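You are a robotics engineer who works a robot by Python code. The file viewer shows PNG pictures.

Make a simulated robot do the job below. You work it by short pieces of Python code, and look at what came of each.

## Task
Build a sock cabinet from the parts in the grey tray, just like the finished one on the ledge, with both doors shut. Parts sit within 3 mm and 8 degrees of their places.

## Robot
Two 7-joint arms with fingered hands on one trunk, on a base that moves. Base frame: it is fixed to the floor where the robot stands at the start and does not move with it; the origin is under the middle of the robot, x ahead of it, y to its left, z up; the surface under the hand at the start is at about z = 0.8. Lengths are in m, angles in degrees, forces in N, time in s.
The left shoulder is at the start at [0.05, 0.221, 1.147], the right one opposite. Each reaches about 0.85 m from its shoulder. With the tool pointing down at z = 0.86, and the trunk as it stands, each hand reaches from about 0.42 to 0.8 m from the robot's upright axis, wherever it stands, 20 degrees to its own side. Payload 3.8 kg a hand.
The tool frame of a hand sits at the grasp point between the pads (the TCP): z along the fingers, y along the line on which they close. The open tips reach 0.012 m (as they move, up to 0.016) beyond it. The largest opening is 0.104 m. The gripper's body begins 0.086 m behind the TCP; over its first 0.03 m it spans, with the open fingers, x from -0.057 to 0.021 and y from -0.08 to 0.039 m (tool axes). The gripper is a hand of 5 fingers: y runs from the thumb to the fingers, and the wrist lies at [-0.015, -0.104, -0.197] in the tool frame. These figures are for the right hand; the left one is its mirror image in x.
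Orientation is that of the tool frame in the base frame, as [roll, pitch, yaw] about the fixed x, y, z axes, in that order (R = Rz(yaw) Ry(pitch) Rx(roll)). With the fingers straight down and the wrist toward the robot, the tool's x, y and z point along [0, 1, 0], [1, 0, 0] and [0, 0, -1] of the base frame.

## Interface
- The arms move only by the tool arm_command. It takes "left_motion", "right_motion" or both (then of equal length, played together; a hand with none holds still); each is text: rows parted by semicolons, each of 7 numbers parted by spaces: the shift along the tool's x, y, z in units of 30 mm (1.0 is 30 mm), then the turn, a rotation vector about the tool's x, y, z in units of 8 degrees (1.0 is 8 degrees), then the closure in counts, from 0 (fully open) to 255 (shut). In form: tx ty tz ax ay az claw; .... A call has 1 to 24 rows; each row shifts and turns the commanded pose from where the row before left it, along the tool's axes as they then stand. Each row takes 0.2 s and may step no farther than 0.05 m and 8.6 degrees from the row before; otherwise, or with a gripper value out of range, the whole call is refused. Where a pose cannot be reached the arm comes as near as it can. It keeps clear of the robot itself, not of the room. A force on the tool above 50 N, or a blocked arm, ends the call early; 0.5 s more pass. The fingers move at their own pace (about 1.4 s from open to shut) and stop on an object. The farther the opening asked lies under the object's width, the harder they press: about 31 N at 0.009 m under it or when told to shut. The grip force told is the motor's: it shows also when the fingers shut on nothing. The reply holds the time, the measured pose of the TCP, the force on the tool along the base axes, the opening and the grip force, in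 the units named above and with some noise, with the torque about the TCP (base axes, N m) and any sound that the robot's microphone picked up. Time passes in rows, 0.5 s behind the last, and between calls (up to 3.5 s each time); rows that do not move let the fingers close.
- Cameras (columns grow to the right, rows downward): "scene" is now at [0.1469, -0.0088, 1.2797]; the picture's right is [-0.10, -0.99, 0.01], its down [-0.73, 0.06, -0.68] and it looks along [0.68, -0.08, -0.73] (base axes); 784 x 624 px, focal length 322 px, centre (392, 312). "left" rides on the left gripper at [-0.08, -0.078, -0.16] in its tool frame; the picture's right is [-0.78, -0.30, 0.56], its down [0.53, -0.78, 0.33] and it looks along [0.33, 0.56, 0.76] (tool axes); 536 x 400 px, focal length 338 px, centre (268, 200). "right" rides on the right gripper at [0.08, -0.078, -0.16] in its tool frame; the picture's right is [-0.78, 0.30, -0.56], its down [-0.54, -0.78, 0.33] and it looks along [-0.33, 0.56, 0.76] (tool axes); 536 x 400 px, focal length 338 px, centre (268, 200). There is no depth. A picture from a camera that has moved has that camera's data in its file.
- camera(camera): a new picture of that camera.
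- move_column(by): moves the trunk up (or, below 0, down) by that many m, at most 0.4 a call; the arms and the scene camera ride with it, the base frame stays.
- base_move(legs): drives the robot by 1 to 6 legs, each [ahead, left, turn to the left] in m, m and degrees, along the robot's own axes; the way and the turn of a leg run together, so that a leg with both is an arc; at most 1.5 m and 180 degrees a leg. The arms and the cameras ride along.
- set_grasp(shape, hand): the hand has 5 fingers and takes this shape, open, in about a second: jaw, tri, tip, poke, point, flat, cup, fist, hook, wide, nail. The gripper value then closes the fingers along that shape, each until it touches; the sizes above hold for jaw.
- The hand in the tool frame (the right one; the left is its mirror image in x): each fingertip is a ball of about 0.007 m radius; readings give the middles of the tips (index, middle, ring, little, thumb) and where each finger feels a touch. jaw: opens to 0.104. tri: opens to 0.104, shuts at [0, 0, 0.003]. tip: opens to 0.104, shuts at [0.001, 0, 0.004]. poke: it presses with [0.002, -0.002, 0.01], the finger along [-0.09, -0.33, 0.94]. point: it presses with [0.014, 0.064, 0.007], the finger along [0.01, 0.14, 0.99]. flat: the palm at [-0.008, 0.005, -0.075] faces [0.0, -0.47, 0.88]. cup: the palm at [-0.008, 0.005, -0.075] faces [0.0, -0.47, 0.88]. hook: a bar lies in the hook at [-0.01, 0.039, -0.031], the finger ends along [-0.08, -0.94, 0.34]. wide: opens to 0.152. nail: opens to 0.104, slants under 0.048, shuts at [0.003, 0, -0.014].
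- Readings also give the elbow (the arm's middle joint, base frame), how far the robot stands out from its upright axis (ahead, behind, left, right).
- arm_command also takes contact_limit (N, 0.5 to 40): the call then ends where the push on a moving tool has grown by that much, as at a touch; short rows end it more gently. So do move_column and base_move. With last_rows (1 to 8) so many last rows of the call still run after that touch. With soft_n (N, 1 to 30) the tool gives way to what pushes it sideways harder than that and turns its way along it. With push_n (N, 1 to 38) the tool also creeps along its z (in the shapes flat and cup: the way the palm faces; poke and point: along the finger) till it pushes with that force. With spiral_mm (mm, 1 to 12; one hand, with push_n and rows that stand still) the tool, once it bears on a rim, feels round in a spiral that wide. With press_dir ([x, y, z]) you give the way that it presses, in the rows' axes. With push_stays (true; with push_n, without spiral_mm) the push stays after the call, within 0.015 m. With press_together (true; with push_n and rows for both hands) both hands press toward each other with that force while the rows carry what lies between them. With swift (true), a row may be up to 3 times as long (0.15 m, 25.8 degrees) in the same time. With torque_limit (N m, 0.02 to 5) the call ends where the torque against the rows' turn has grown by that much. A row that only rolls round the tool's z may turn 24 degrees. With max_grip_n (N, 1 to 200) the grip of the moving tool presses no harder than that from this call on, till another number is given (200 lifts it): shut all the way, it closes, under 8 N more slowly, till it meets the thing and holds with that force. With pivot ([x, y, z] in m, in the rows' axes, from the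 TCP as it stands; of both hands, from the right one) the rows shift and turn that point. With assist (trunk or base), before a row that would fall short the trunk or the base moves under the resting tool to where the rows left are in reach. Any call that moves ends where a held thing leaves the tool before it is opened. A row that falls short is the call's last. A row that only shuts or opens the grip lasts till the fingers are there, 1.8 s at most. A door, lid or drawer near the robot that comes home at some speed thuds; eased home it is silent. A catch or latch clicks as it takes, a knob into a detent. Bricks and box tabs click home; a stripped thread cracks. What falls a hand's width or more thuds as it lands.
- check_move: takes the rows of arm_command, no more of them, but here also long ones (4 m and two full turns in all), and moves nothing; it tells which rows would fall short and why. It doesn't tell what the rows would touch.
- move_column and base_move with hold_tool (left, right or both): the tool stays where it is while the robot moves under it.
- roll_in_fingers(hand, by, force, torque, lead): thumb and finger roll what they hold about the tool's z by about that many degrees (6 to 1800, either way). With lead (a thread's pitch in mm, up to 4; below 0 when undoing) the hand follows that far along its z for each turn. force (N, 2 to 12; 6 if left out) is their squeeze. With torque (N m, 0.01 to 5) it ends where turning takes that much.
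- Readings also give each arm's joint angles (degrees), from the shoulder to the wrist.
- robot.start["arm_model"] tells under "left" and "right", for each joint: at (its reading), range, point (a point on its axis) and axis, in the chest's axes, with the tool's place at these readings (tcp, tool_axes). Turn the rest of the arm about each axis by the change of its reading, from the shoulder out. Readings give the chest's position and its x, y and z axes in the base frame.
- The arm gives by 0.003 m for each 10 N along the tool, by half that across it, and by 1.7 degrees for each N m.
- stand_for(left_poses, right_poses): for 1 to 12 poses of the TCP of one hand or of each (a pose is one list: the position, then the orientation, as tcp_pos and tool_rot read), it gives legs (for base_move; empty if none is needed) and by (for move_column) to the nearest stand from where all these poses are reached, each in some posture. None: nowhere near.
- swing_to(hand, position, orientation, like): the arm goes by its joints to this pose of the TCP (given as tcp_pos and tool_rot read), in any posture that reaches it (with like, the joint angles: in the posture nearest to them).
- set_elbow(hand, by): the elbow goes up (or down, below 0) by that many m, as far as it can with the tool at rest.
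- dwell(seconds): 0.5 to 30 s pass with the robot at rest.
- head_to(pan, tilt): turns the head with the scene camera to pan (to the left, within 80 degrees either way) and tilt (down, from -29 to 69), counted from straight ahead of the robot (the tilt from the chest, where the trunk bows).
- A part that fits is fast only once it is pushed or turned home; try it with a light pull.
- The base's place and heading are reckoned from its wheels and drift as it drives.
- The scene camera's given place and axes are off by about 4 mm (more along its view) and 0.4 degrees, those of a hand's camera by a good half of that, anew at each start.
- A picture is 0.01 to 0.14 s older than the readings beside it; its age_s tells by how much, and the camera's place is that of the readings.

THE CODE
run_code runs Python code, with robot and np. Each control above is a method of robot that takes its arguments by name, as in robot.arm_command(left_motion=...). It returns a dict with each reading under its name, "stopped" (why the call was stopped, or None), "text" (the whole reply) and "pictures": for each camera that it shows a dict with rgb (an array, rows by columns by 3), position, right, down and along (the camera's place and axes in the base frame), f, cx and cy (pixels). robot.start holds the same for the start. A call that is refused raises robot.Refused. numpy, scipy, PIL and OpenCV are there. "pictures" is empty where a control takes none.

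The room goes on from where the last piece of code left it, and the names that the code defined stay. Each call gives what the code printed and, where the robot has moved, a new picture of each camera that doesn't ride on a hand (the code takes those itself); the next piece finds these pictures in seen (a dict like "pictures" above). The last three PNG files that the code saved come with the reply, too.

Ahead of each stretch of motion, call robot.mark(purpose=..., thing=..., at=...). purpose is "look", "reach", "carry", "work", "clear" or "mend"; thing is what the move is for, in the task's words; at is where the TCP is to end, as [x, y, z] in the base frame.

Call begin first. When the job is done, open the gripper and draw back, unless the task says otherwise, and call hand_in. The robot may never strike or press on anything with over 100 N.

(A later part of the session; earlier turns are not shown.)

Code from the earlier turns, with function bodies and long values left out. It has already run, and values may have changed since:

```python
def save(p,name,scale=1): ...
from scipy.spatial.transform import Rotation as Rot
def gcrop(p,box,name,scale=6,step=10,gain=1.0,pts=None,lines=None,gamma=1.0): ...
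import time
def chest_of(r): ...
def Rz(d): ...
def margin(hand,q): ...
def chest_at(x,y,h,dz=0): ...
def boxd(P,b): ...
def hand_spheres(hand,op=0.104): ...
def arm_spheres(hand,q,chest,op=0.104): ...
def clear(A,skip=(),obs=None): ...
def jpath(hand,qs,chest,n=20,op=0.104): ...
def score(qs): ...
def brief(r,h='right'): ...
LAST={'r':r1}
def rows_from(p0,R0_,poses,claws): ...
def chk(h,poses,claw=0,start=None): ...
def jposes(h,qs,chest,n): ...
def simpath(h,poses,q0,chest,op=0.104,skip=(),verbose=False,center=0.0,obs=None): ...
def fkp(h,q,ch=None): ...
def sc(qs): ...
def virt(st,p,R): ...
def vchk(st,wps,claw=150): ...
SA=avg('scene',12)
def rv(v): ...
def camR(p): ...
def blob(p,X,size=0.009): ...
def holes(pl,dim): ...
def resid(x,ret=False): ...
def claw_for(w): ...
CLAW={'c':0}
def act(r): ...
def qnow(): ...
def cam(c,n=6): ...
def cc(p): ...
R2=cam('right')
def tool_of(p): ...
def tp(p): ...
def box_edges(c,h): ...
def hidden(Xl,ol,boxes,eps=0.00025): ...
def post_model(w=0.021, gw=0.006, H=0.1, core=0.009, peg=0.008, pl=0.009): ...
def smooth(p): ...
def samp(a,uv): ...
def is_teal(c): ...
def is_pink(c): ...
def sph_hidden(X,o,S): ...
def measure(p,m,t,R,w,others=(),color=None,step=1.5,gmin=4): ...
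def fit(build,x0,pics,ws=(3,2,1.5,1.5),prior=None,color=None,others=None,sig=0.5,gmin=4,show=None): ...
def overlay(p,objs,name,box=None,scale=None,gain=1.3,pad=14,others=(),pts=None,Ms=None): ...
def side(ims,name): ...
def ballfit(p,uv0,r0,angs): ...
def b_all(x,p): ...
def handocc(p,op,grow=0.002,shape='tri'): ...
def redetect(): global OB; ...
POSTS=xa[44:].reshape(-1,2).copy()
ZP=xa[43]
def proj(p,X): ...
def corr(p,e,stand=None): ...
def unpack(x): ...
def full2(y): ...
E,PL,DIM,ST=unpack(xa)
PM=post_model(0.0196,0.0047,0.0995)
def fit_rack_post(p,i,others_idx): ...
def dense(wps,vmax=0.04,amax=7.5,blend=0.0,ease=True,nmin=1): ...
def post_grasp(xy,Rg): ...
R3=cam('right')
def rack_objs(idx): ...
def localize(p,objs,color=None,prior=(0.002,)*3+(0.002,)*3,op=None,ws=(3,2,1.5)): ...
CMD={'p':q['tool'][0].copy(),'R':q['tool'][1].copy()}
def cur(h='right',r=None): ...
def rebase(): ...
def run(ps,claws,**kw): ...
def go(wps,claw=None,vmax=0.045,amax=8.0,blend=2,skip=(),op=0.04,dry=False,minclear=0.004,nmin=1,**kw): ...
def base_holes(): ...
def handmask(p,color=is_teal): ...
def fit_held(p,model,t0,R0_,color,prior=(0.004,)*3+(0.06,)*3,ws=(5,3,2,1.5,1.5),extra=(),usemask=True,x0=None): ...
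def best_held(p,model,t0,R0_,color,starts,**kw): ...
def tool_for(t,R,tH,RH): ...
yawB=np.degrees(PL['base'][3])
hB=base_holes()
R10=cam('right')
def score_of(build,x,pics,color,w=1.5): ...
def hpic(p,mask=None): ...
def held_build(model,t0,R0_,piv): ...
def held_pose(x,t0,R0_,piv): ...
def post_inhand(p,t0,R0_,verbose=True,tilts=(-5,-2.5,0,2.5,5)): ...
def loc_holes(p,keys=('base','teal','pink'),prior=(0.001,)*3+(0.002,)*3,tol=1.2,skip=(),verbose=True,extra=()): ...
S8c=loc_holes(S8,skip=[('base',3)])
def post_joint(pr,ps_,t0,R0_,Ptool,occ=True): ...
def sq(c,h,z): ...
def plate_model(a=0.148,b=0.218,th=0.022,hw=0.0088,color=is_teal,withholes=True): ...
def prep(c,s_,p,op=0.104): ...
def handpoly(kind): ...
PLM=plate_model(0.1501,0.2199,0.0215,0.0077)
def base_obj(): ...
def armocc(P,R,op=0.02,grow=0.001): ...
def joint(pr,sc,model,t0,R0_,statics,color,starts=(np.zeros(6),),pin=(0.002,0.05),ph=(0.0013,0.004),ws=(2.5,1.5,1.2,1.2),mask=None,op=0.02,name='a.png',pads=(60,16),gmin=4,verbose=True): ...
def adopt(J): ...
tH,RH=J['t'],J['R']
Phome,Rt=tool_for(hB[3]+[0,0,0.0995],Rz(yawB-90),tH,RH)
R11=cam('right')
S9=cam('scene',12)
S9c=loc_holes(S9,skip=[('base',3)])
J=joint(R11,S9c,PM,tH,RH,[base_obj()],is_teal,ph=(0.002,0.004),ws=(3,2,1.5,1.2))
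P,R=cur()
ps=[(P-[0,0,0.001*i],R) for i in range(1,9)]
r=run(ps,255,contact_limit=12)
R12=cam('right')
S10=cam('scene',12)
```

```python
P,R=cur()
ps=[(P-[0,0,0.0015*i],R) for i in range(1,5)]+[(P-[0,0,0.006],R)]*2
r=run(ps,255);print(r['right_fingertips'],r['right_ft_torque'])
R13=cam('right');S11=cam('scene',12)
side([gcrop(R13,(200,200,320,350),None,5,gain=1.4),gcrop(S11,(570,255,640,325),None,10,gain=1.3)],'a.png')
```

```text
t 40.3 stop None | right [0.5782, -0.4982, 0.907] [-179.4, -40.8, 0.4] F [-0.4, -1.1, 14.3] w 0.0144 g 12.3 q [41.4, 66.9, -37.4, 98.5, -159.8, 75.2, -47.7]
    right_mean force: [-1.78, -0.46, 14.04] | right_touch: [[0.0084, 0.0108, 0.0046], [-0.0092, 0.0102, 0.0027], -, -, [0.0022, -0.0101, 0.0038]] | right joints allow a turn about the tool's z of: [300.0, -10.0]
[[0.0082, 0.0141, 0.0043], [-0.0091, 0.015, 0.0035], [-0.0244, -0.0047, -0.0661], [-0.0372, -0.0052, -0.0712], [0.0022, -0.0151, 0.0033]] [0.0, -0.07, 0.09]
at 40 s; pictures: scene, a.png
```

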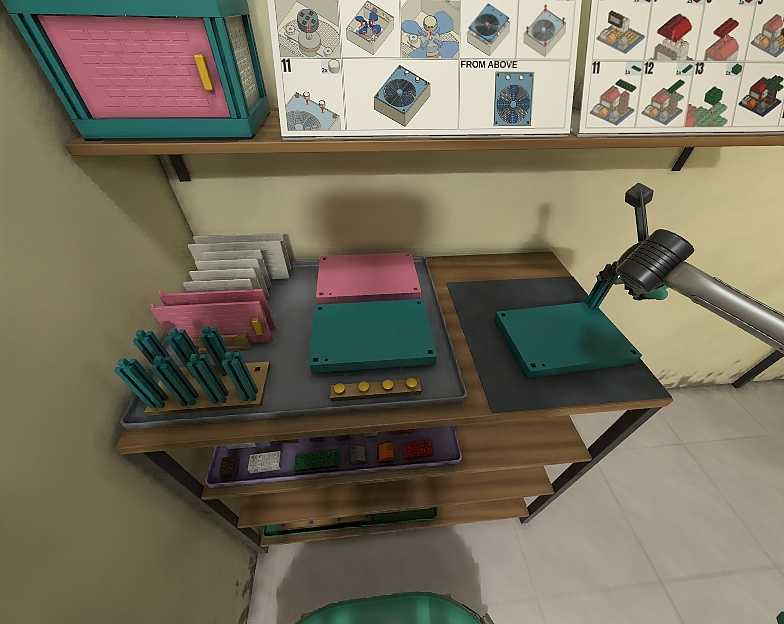

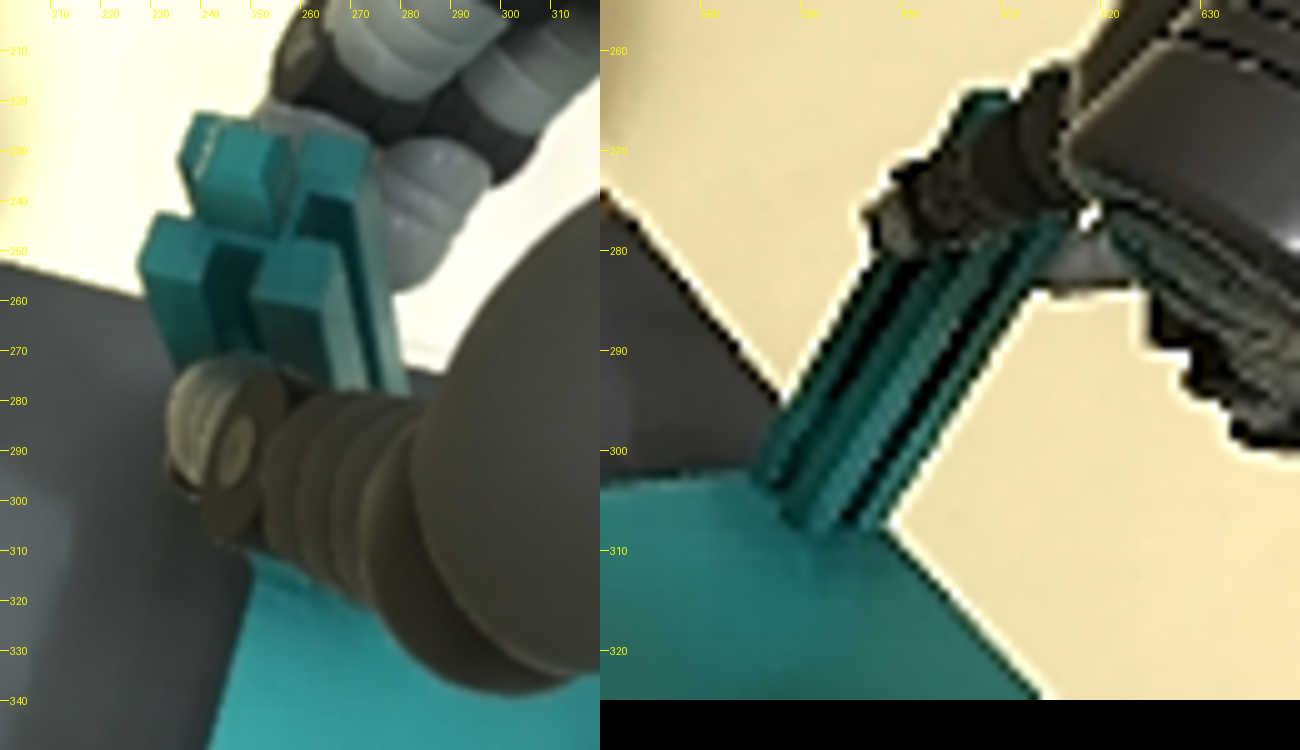

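```python
robot.mark(purpose="work",thing="light pull on the first post",at=[float(v) for v in Phome])
P,R=cur()
ps=[(P+[0,0,z],R) for z in (0.005,0.010,0.014,0.016,0.017,0.017,0.017,0.017)]
r=run(ps,255);print(r['right_fingertips'],r['right_ft_torque'])
R14=cam('right');S12=cam('scene',12)
side([gcrop(R14,(200,200,320,350),None,5,gain=1.4),gcrop(S12,(570,255,640,325),None,10,gain=1.3)],'a.png')
for p in (S9,S11,S12): loc_holes(p,keys=('base',),skip=[('base',3)])
```

```text
t 42.0 stop None | right [0.5799, -0.498, 0.913] [-179.2, -40.0, 0.1] F [-0.6, 0.9, 0.4] w 0.0152 g 11.7 q [42.5, 67.2, -37.1, 99.1, -158.4, 76.7, -49.0]
    right_mean force: [-0.11, 0.37, -0.33] | right_touch: [[0.008, 0.0086, 0.0041], [-0.0089, 0.0114, 0.0037], -, -, [-0.0003, -0.01, 0.0035]] | right joints allow a turn about the tool's z of: [300.0, -10.0]
[[0.0082, 0.0141, 0.0043], [-0.008, 0.0142, 0.0032], [-0.0244, -0.0047, -0.0661], [-0.0372, -0.0052, -0.0712], [0.0, -0.0146, 0.0034]] [0.03, -0.03, -0.01]
holes 4 shift px [-0.06 -0.03] rms 0.07
holes 4 shift px [ 0.02 -0.01] rms 0.09
holes 4 shift px [ 0.03 -0.02] rms 0.07
at 42 s; pictures: scene, a.png
```

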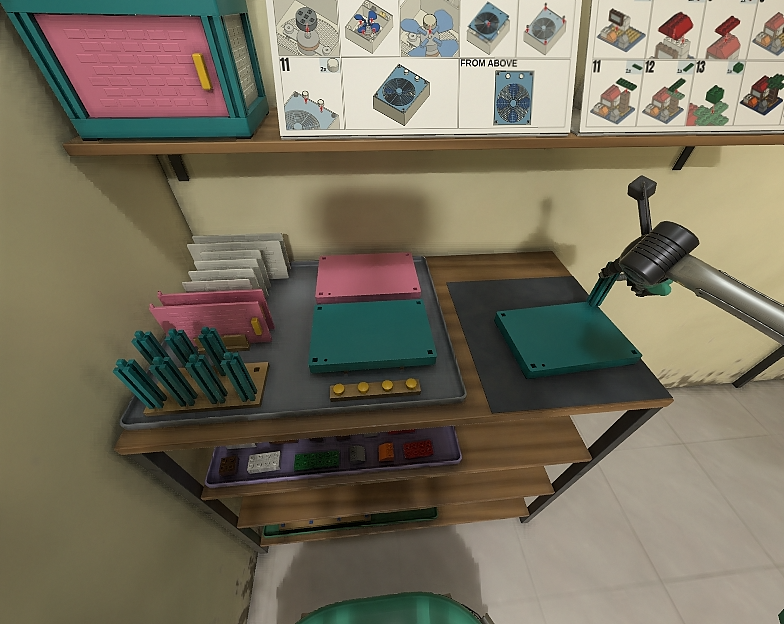

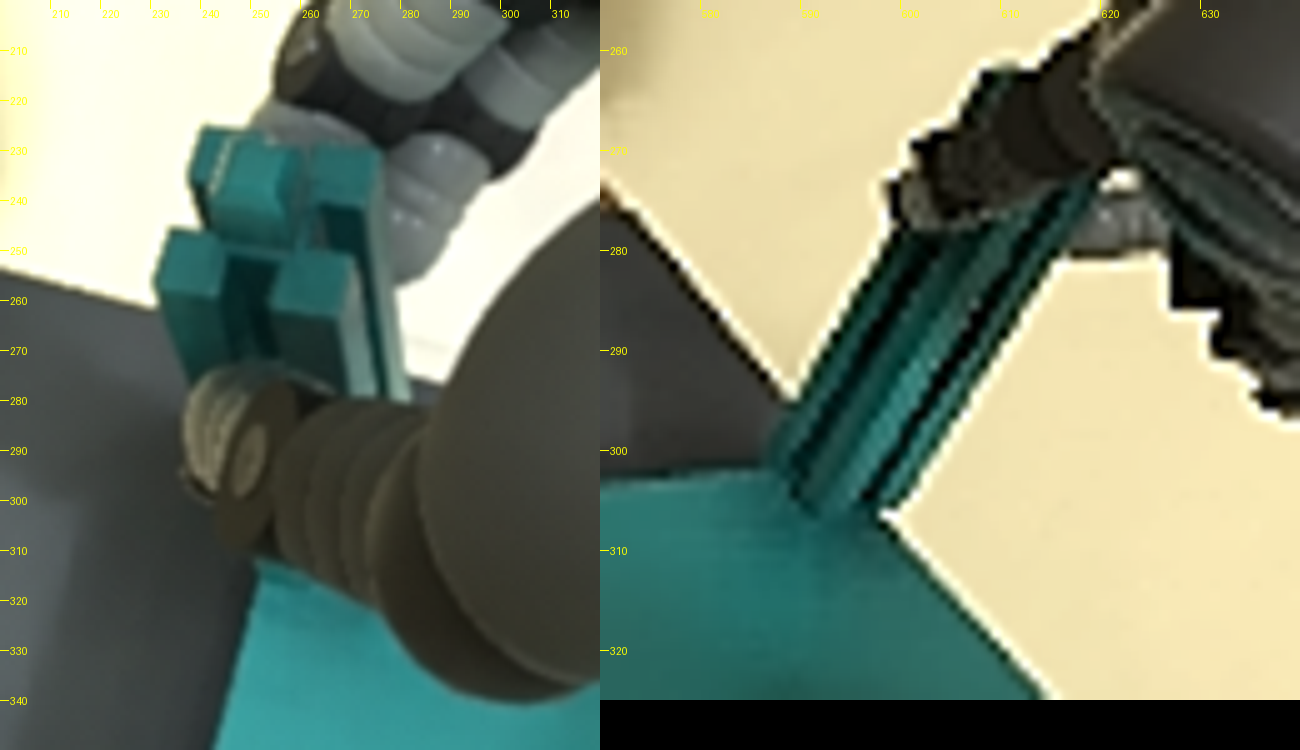

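```python
robot.mark(purpose="work",thing="press the first post home again",at=[float(v) for v in Phome])
P,R=cur()
ps=[(P+[0,0,z],R) for z in (0.004,0.007,0.007,0.004,0.001,-0.002,-0.004,-0.006)]
r=run(ps,255);print(r['right_fingertips'],r['right_ft_torque'])
```

```text
t 44.1 stop None | right [0.5792, -0.4979, 0.9153] [-179.5, -40.7, 0.2] F [-0.6, 1.2, 12.3] w 0.0157 g 12.3 q [42.3, 67.3, -37.1, 99.1, -158.8, 76.3, -48.5]
    right_touch: [[0.0092, 0.0092, 0.0035], [-0.0098, 0.01, 0.003], -, -, [0.0016, -0.0109, 0.0028]] | right joints allow a turn about the tool's z of: [300.0, -10.0]
[[0.0092, 0.0132, 0.0026], [-0.0091, 0.0146, 0.002], [-0.0244, -0.0047, -0.0661], [-0.0372, -0.0052, -0.0712], [0.0017, -0.015, 0.0036]] [-0.03, -0.04, -0.01]
at 44 s; pictures: scene
```

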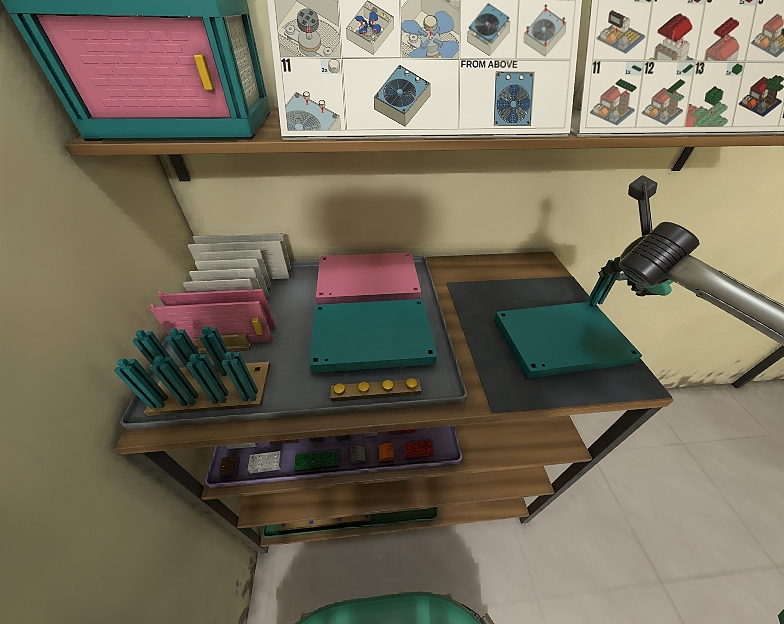

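```python
robot.mark(purpose="mend",thing="first post's peg off the rim",at=[float(v) for v in Phome+[0,0,0.010]])
P,R=cur()
r=run([(P+[0,0,z],R) for z in (0.007,0.014,0.014,0.014)],255);print(r['right_fingertips'])
R15=cam('right');S13=cam('scene',12);S13c=loc_holes(S13,skip=[('base',3)])
BIAS={'p':np.array([0.0012,0.0017,0.0])}
def joint(pr,sc,model,t0,R0_,statics,color,starts=(np.zeros(6),),pin=(0.002,0.05),ph=(0.0013,0.004),ws=(2.5,1.5,1.2,1.2),mask=None,op=0.02,name='a.png',pads=(60,16),gmin=4,verbose=True,hstarts=(np.zeros(3),),P0=None):
    q=hpic(pr,mask);Pc,Rc=q['tool'];Pm=(Pc+np.array(pr['read']['right_tcp_pos']))/2+BIAS['p'] if P0 is None else P0;pics=[q]
    if sc is not None:
        s=dict(sc);s['occ']=armocc(Pm,Rc,op);s['scene']=True;pics.append(s)
    model=dict(model,color=color)
    def true(x): return Pm+x[6:9],rv(x[9:12])@Rc
    def b(x,pp):
        t,R=held_pose(x,t0,R0_,t0);Pt,Rt=true(x)
        if pp.get('scene'): return [(model,Pt+Rt@t,Rt@R)]+list(statics)
        Z=Rc@Rt.T
        return [(model,Pc+Rc@t,Rc@R)]+[(m,Pc+Z@(tt-Pt),Z@RR) for m,tt,RR in statics]
    out=[]
    for s0 in starts:
      for h0 in hstarts:
        x,info=fit(b,np.r_[s0,h0,np.zeros(3)],pics,ws=ws,prior=(pin[0],)*3+(pin[1],)*3+(ph[0],)*3+(ph[1],)*3,gmin=gmin)
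        out.append((score_of(b,x,pics,None),x,info))
    out.sort(key=lambda o:-o[0]);x=out[0][1];t,R=held_pose(x,t0,R0_,t0);Pt,Rt=true(x)
    if verbose: print('scores',[round(o[0]) for o in out],'inhand',t,'d',np.degrees(x[3:6]).round(1),'hand shift',x[6:9],np.degrees(x[9:]).round(2),'n',out[0][2]['n'],'med',out[0][2]['med'])
    if name:
        ims=[]
        for pp,pad in zip(pics,pads):
            ob=b(x,pp);c=np.array([ob[0][1]+ob[0][2]@v for e in ob[0][0]['edges'] for v in e]);uv=proj(pp,c);Hh,W=pp['rgb'].shape[:2]
            box=(max(0,int(uv[:,0].min()-pad)),max(0,int(uv[:,1].min()-pad/2)),min(W,int(uv[:,0].max()+pad)),min(Hh,int(uv[:,1].max()+pad)))
            ims.append(overlay(pp,ob,None,box=box,scale=min(10,800/max(box[3]-box[1],box[2]-box[0])),gain=1.4))
        side(ims,name)
    return dict(t=t,R=R,tool=(Pt,Rt),T=Pt+Rt@t,Rw=Rt@R,x=x,info=out[0][2])
def tilts(R0_,l=((0,0),(0,2),(0,-2),(2,0),(-2,0))): return [np.r_[0,0,0,R0_@np.radians([a,b,0])] for a,b in l]
def post_report(J,hole,yaw):
    tip=J['T']+J['Rw']@[0,0,-0.108];print('peg tip - hole mm',((tip-hole)*1000).round(1),'rot',np.degrees(Rot.from_matrix(J['Rw']@Rz(yaw).T).as_rotvec()).round(2))
t0=time.time()
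t_,R_,_,_=post_inhand(R15,tH,RH,tilts=(-2,0,2))
J=joint(R15,S13c,PM,t_,R_,[base_obj()],is_teal,starts=tilts(R_),ws=(2,1.5,1.2));post_report(J,hB[3],yawB-90);print(time.time()-t0)
```

```text
t 45.0 stop None | right [0.5796, -0.4984, 0.9208] [-179.3, -40.0, 0.1] F [-0.6, 0.3, -0.5] w 0.0144 g 12.0 q [41.7, 66.7, -34.8, 99.6, -158.4, 77.9, -50.4]
    right_mean force: [0.06, -0.48, -0.13] | right_touch: [[0.0077, 0.0092, 0.0038], [-0.0091, 0.0108, 0.0026], -, -, [-0.0003, -0.0102, 0.0024]] | right joints allow a turn about the tool's z of: [300.0, -20.0]
[[0.0084, 0.0139, 0.0039], [-0.008, 0.016, 0.0032], [-0.0244, -0.0047, -0.0661], [-0.0372, -0.0052, -0.0712], [0.0001, -0.0143, 0.0033]]
holes 13 shift px [ 0.08 -0.07] rms 0.09
[112, 112, 110] [ 0.0139  0.0004 -0.0124] [ 0.0207 -3.1322  4.5133] 160 0.22
scores [588, 587, 587, 520, 515] inhand [ 0.0139  0.0003 -0.0125] d [-0.   0.4  0.1] hand shift [-0.      0.0006 -0.0001] [-0.01  0.06  0.01] n 712 med 0.14
peg tip - hole mm [ 0.5 -3.5  2.8] rot [-2.64 -0.5   0.95]
4.434388160705566
at 45 s; pictures: scene, a.png
```

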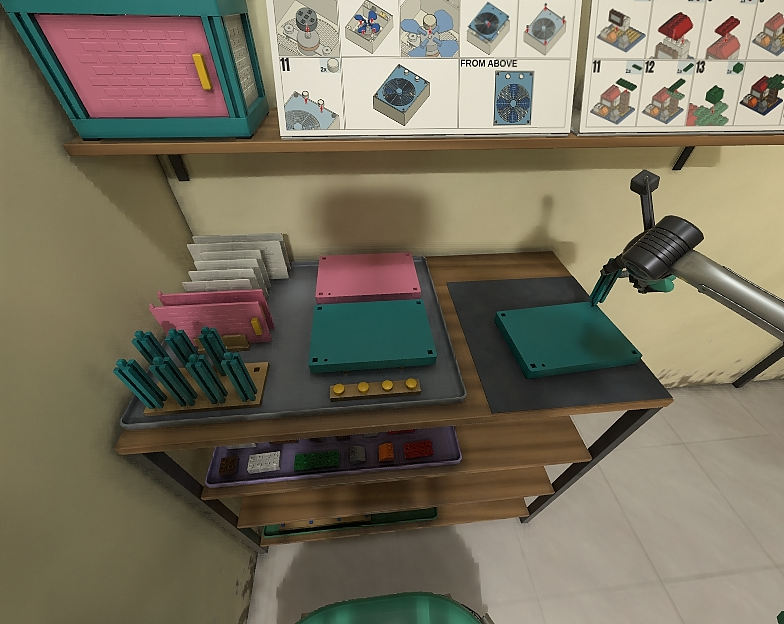

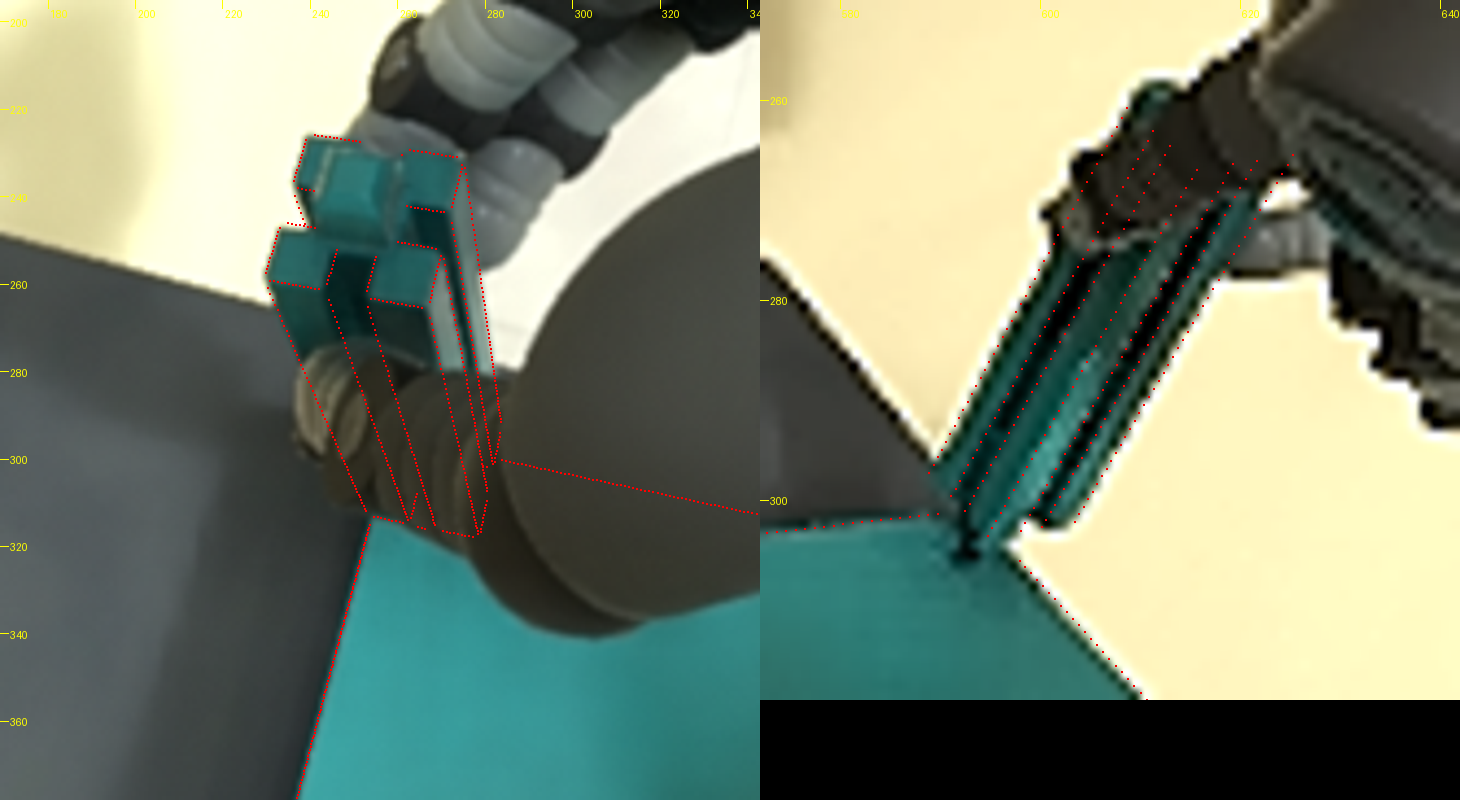

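```python
adopt(J);tH,RH=J['t'],J['R']
Phome,Rt=tool_for(hB[3]+[0,0,0.0995],Rz(yawB-90),tH,RH)
robot.mark(purpose="work",thing="press the first post home again",at=[float(v) for v in Phome])
ps=dense([cur(),(Phome+[0,0,0.010],Rt,0.002),(Phome+[0,0,-0.004],Rt,0.003)],blend=0,ease=False,amax=1.2)
r=run(ps,255,contact_limit=3);print(Phome,r['right_fingertips'],r['right_ft_torque'])
```

```text
t 47.1 stop None | right [0.5783, -0.4974, 0.908] [-176.5, -39.7, -2.7] F [0.4, 0.2, 2.9] w 0.0149 g 11.6 q [40.9, 65.9, -34.7, 98.1, -157.6, 77.0, -49.1]
    right_touch: [[0.0079, 0.009, 0.0039], [-0.0091, 0.0096, 0.0029], -, -, [0.0001, -0.0098, 0.0032]] | right joints allow a turn about the tool's z of: [300.0, -20.0]
[ 0.5799 -0.4965  0.9101] [[0.0084, 0.0139, 0.0039], [-0.0091, 0.0148, 0.0032], [-0.0244, -0.0047, -0.0661], [-0.0372, -0.0052, -0.0712], [0.0001, -0.0143, 0.0033]] [0.01, 0.01, 0.02]
at 47 s; pictures: scene
```

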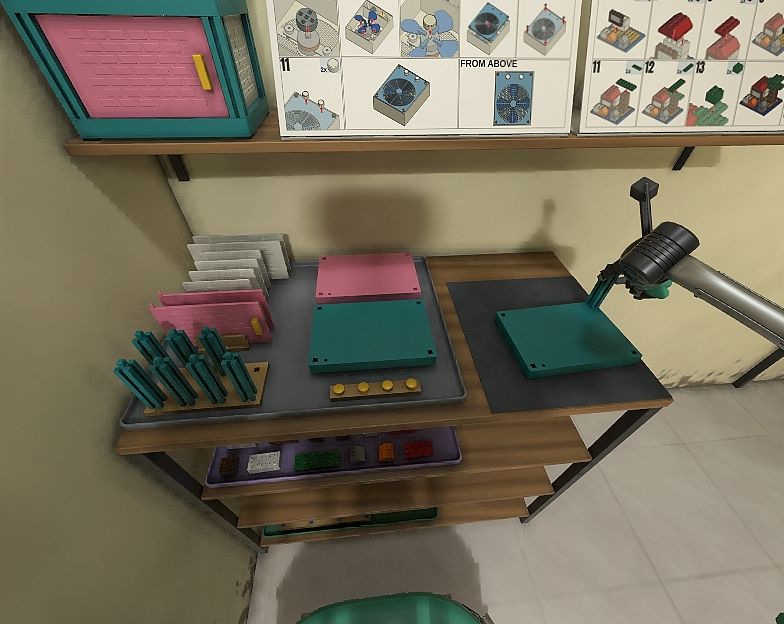

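```python
P,R=cur();Pseat=P.copy();Rseat=R.copy();read_seat=np.array(LAST['r']['right_tcp_pos'])
dn=[float(v) for v in R.T@[0,0,-1]]
r=run([(P,R)]*7,255,max_grip_n=22,push_n=28,press_dir=dn);print(r['right_fingertips'],r['right_ft_torque'])
R16=cam('right');S14=cam('scene',12)
side([gcrop(R16,(200,200,320,350),None,5,gain=1.4),gcrop(S14,(570,255,640,325),None,10,gain=1.3)],'a.png')
```

```text
t 48.8 stop None | right [0.5757, -0.4986, 0.902] [-176.6, -40.9, -2.5] F [-1.3, 0.5, 24.9] w 0.0153 g 22.0 q [39.8, 65.9, -35.0, 97.6, -158.8, 75.0, -47.6]
    right_mean force: [-0.78, 0.52, 18.08] | right_touch: [[0.0079, 0.0103, 0.0045], [-0.0097, 0.0114, 0.0032], -, -, [0.0038, -0.0092, 0.0038]] | right joints allow a turn about the tool's z of: [300.0, -10.0]
[[0.0084, 0.0139, 0.0039], [-0.0091, 0.0148, 0.0032], [-0.0244, -0.0047, -0.0661], [-0.0367, -0.0056, -0.07], [0.0039, -0.0139, 0.0038]] [-0.07, -0.11, 0.13]
at 49 s; pictures: scene, a.png
```

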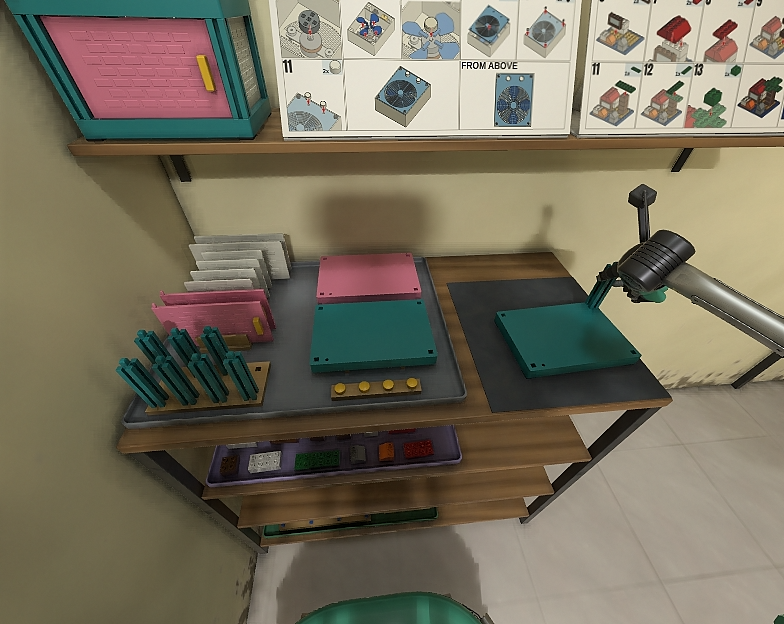

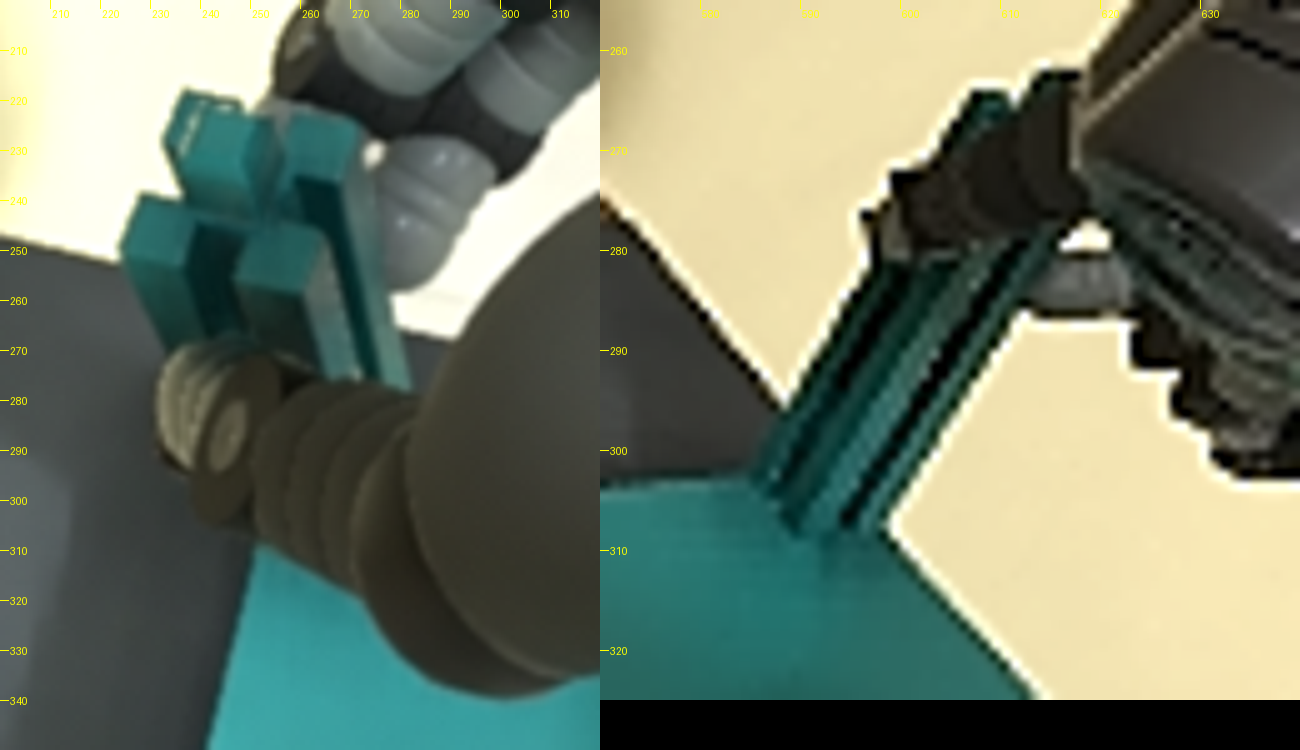

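```python
robot.mark(purpose="work",thing="light pull on the first post",at=[float(v) for v in Phome])
def rel(d,n=2,still=3,claw=None,**kw):
    P,R=cur();d=np.array(d,float)
    return run([(P+d*(i+1)/n,R) for i in range(n)]+[(P+d,R)]*still,CLAW['c'] if claw is None else claw,**kw)
def meanF(r): return np.array(r.get('right_mean force',r['right_ft_force']))
r=rel([0,0,0.016],3,3,max_grip_n=12)
def posttop(p):
    a=np.asarray(p['rgb'])[255:275,600:616];m=is_teal(a)&(a[...,1]>30);return np.where(m.any(1))[0].min()+255
for i in range(6):
    F=meanF(r)[2]
    if F<-1.3: break
    r=rel([0,0,max(0.0015,min(0.006,F*0.0008))],1,3)
    s=cam('scene',4);print('top row',posttop(s))
    if r['right_tcp_pos'][2]>0.9095: break
R17=cam('right');S15=cam('scene',12)
side([gcrop(R17,(200,200,320,350),None,5,gain=1.4),gcrop(S15,(570,255,640,325),None,10,gain=1.3)],'a.png')
```

```text
t 50.2 stop None | right [0.5774, -0.499, 0.903] [-175.9, -39.8, -3.1] F [-1.1, 0.2, 6.1] w 0.0133 g 11.9 q [40.9, 65.8, -35.0, 97.6, -157.4, 76.4, -49.0]
    right_mean force: [-0.98, 0.23, 5.94] | right_touch: [[0.0083, 0.0093, 0.0034], [-0.0083, 0.0105, 0.004], -, -, [0.003, -0.0101, 0.0033]] | right joints allow a turn about the tool's z of: [300.0, -20.0]
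t 51.1 stop None | right [0.5783, -0.4987, 0.9043] [-175.8, -39.5, -3.1] F [-0.3, -0.4, 1.2] w 0.0134 g 12.1 q [41.2, 65.8, -34.9, 97.6, -157.0, 76.7, -49.4]
    right_mean force: [-0.26, -0.12, 0.86] | right_touch: [[0.0078, 0.01, 0.0041], [-0.009, 0.0105, 0.0046], -, -, [0.0019, -0.0099, 0.0038]] | right joints allow a turn about the tool's z of: [300.0, -20.0]
top row 264
t 52.0 stop None | right [0.5792, -0.499, 0.9054] [-175.8, -39.5, -3.1] F [-0.6, -0.2, -0.6] w 0.0132 g 12.4 q [41.3, 65.8, -34.9, 97.6, -156.9, 76.8, -49.5]
    right_mean force: [-0.29, -0.23, -0.19] | right_touch: [[0.0083, 0.0103, 0.0041], [-0.009, 0.0121, 0.0043], -, -, [0.0037, -0.0107, 0.0034]] | right joints allow a turn about the tool's z of: [300.0, -20.0]
top row 266
t 52.9 stop None | right [0.5787, -0.4995, 0.9073] [-175.8, -39.5, -3.1] F [-0.2, -0.1, 0.3] w 0.0131 g 11.4 q [41.4, 65.9, -34.8, 97.6, -156.8, 76.8, -49.6]
    right_mean force: [-0.39, 0.08, -0.42] | right_touch: [[0.0085, 0.01, 0.0035], [-0.0089, 0.0106, 0.0035], -, -, [0.0034, -0.0096, 0.0027]] | right joints allow a turn about the tool's z of: [300.0, -20.0]
top row 263
t 53.8 stop None | right [0.58, -0.5003, 0.9097] [-175.8, -39.5, -3.1] F [-0.6, 0.7, -0.2] w 0.0131 g 12.4 q [41.5, 65.9, -34.8, 97.7, -156.7, 77.0, -49.8]
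    right_mean force: [-0.15, -0.04, -0.31] | right_touch: [[0.008, 0.0106, 0.0046], [-0.009, 0.0098, 0.0043], -, -, [0.0047, -0.0092, 0.0035]] | right joints allow a turn about the tool's z of: [300.0, -20.0]
top row 262
at 54 s; pictures: scene, a.png
```

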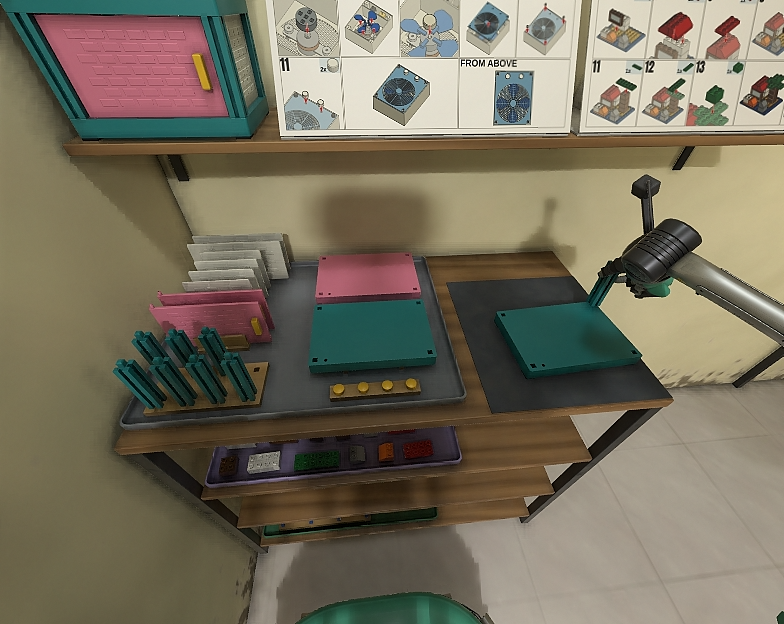

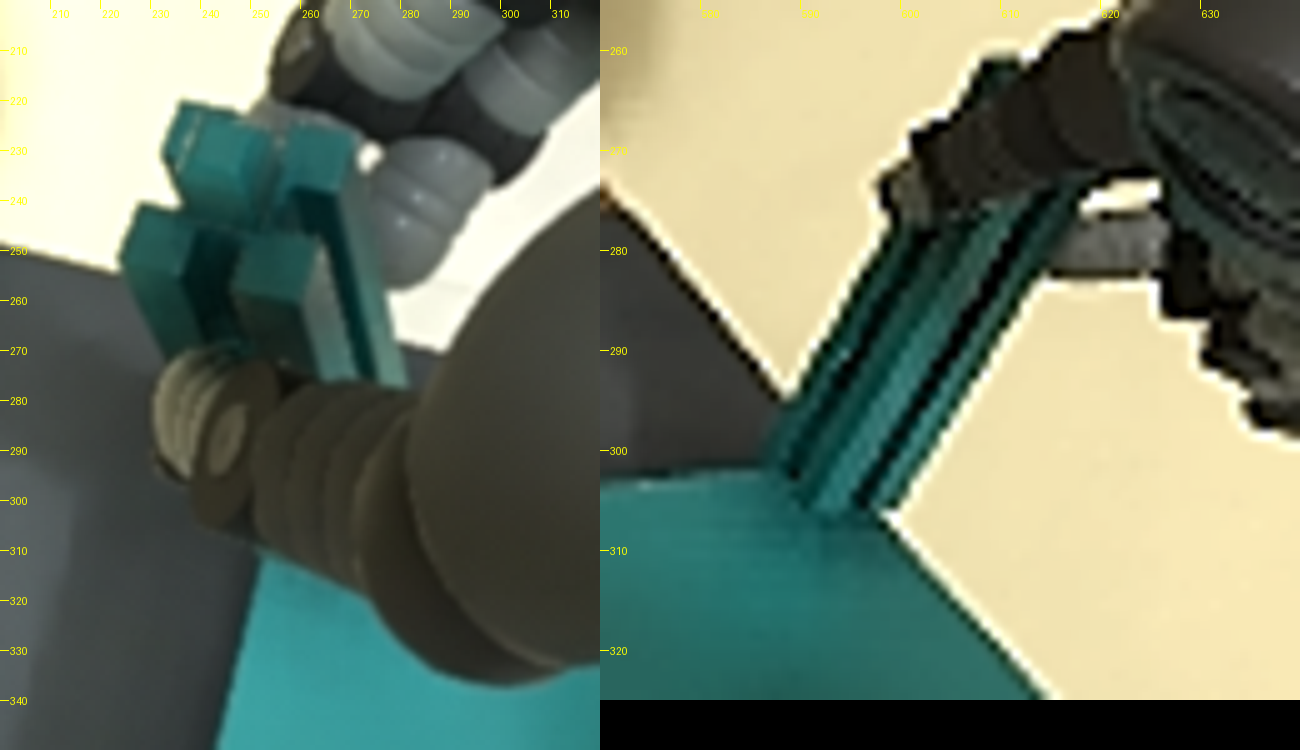

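```python
robot.mark(purpose="work",thing="seat the first post",at=[float(v) for v in Phome])
r=rel([-0.001,0.001,-0.0075],3,1)
robot.mark(purpose="clear",thing="first post",at=[0.53,-0.47,0.98])
P,R=cur()
r=run([(P+[0,0,0.001],R)]*2,claw_for(0.036))
P,R=cur()
go([(P-0.03*R[:,2],R,0.015),(P+[-0.05,0.05,0.055],R)],blend=1.2,op=0.036)
R18=cam('right');S16=cam('scene',12);S16c=loc_holes(S16,skip=[('base',3)])
save(R18,'b.png',2)
def post_at(j,lvl=0): return (dict(PM,color=is_teal),base_holes()[j]+[0,0,0.0995+lvl*0.1215],rv([0,0,PL['base'][3]]))
side([overlay(cc(R18),[post_at(3)],None,pad=25,scale=6,gain=1.5),overlay(S16c,[post_at(3)],None,pad=14,scale=11,gain=1.3)],'a.png')
```

```text
t 54.9 stop None | right [0.5779, -0.4986, 0.904] [-176.2, -39.7, -2.9] F [-1.0, -0.7, 4.3] w 0.0131 g 12.5 q [40.8, 66.0, -35.0, 98.0, -157.3, 76.5, -48.9]
    right_touch: [[0.0077, 0.0105, 0.0059], [-0.0088, 0.0106, 0.0041], -, -, [0.0041, -0.0102, 0.0033]] | right joints allow a turn about the tool's z of: [300.0, -20.0]
t 56.4 stop None | right [0.5769, -0.4976, 0.9028] [-176.1, -39.4, -3.0] F [1.3, -1.4, -0.2] w 0.0359 g 0.1 q [40.9, 66.0, -35.0, 97.9, -157.1, 76.6, -49.0]
    right joints allow a turn about the tool's z of: [300.0, -20.0]
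t 57.9 stop None | right [0.5302, -0.4485, 0.9614] [-176.0, -39.6, -3.1] F [-0.3, 0.0, -0.4] w 0.0358 g 0.2 q [40.1, 73.1, -31.9, 115.4, -151.7, 89.0, -43.6]
    right joints allow a turn about the tool's z of: [290.0, -30.0]
holes 13 shift px [ 0.03 -0.06] rms 0.09
at 58 s; pictures: scene, b.png, a.png
```

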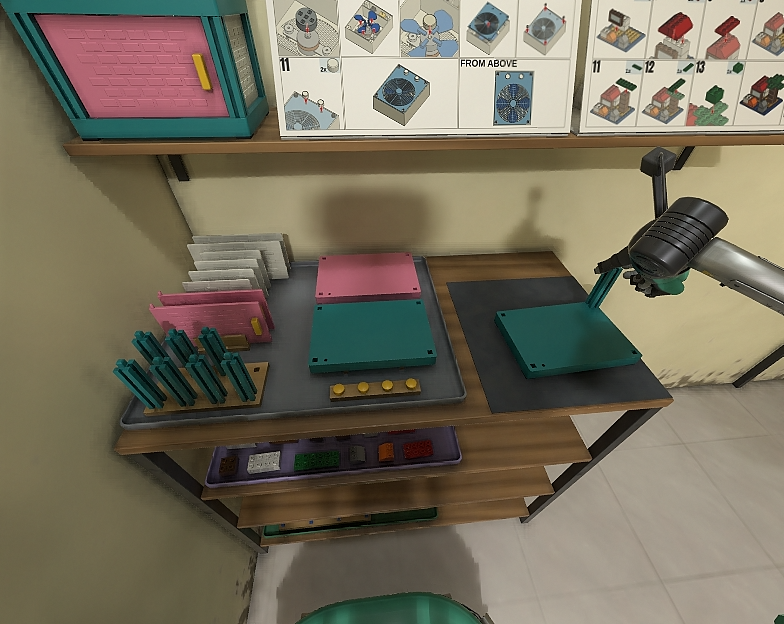

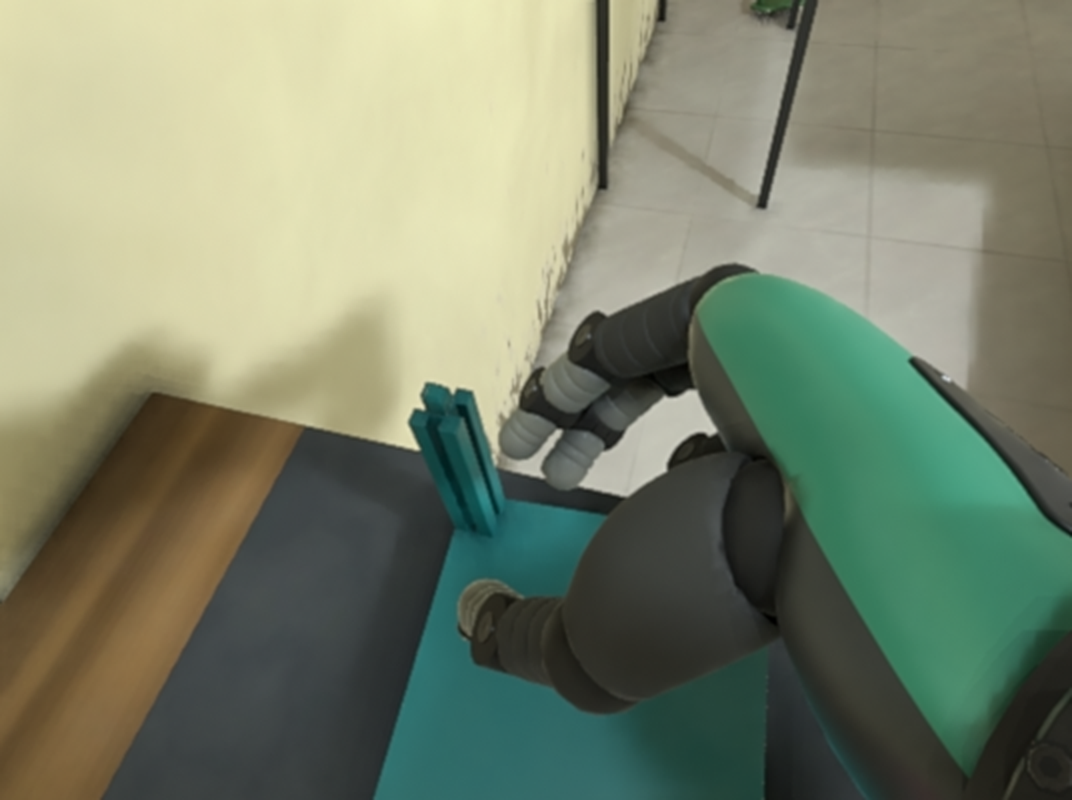

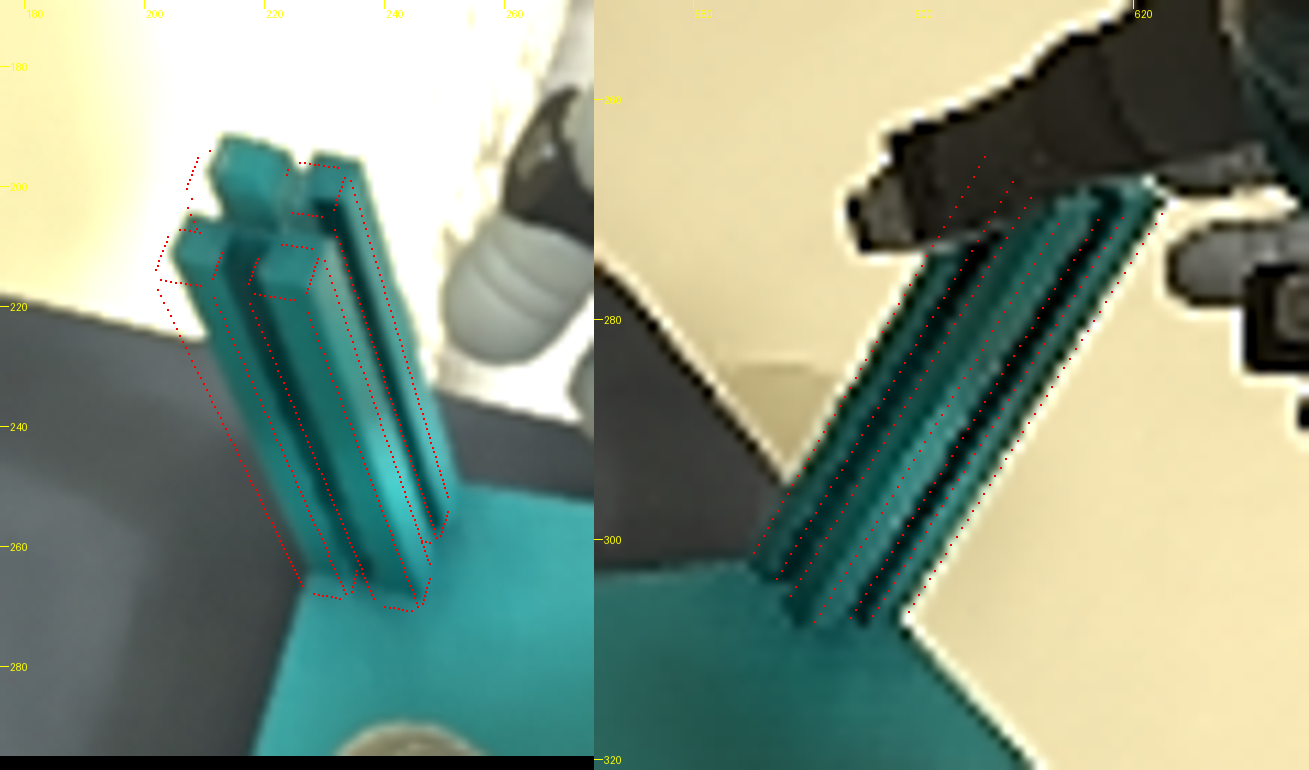

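```python
def peg_model(pl,pw,ch):
    m=post_model(0.0196,0.0047,0.0995,peg=0.007,pl=pl-0.001)
    ed=sq((0,0),pw/2-ch,pl)+sq((0,0),pw/2,pl-ch)
    for sx in(-1,1):
        for sy in(-1,1): ed.append((np.array([sx*pw/2,sy*pw/2,0]),np.array([sx*pw/2,sy*pw/2,pl-ch])))
    m['boxes'][-1]=([0,0,0],[pw/2,pw/2,pl-ch]);m['boxes'].append(([0,0,0],[pw/2-ch,pw/2-ch,pl]));m['edges']=m['edges']+ed;return m
pics=[localize(p,rack_objs(idx),is_teal) for p,idx in((R2,range(8)),(R3,range(8)))]+[cc(SA)]
b=lambda x,p:[(peg_model(*x),np.r_[POSTS[j],ZP],np.eye(3)) for j in(1,2,3,5,6,7)]
for pl in (0.008,0.010):
    x,info=fit(b,[pl,0.0076,0.0012],pics,color=is_teal,ws=(2,1.5,1.2));print(x,score_of(b,x,pics,is_teal))
ov1=overlay(pics[1],b(x,0),None,box=(60,180,230,400),scale=4.5,gain=1.6)
# gap under the seated post
q=hpic(R18,np.zeros((400,536),bool));q['occ']=handocc(R18,0.036)[:25];s=dict(S16c,scene=True);s['occ']=armocc(*tp(R18),0.036)
Pc=q['tool'][0];m0,t0_,R0_=post_at(3)
def b(x,p):
    ob=[(m0,t0_+x[:3],rv(x[3:6])@R0_),base_obj()]
    if p.get('scene'): return ob
    Z=rv(x[9:]);return [(m,Pc+Z@(t-Pc)+x[6:9],Z@R) for m,t,R in ob]
x,info=fit(b,np.r_[np.zeros(6),-0.001,-0.0015,0,0,0,0],[q,s],prior=[0.0003,0.0003,0.003,0.01,0.01,0.03]+[0.002]*3+[0.004]*3,ws=(3,2,1.5,1.2))
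print('post offset',x[:3],np.degrees(x[3:6]),'hand',x[6:],info['med'],info['sd'][:3])
side([ov1,overlay(q,b(x,q),None,box=(190,180,275,290),scale=8,gain=1.5)],'a.png')
```

```text
[ 0.0086  0.0079 -0.    ] 4555.627986669207
[0.0101 0.008  0.0014] 4424.158705126903
post offset [ 0.0001  0.0001 -0.0008] [ 0.1418 -0.0307 -3.6033] hand [-0.0005 -0.0034 -0.0007  0.0008 -0.001  -0.0008] 0.16 [0.0003 0.0003 0.0009]
at 58 s; pictures: a.png
```

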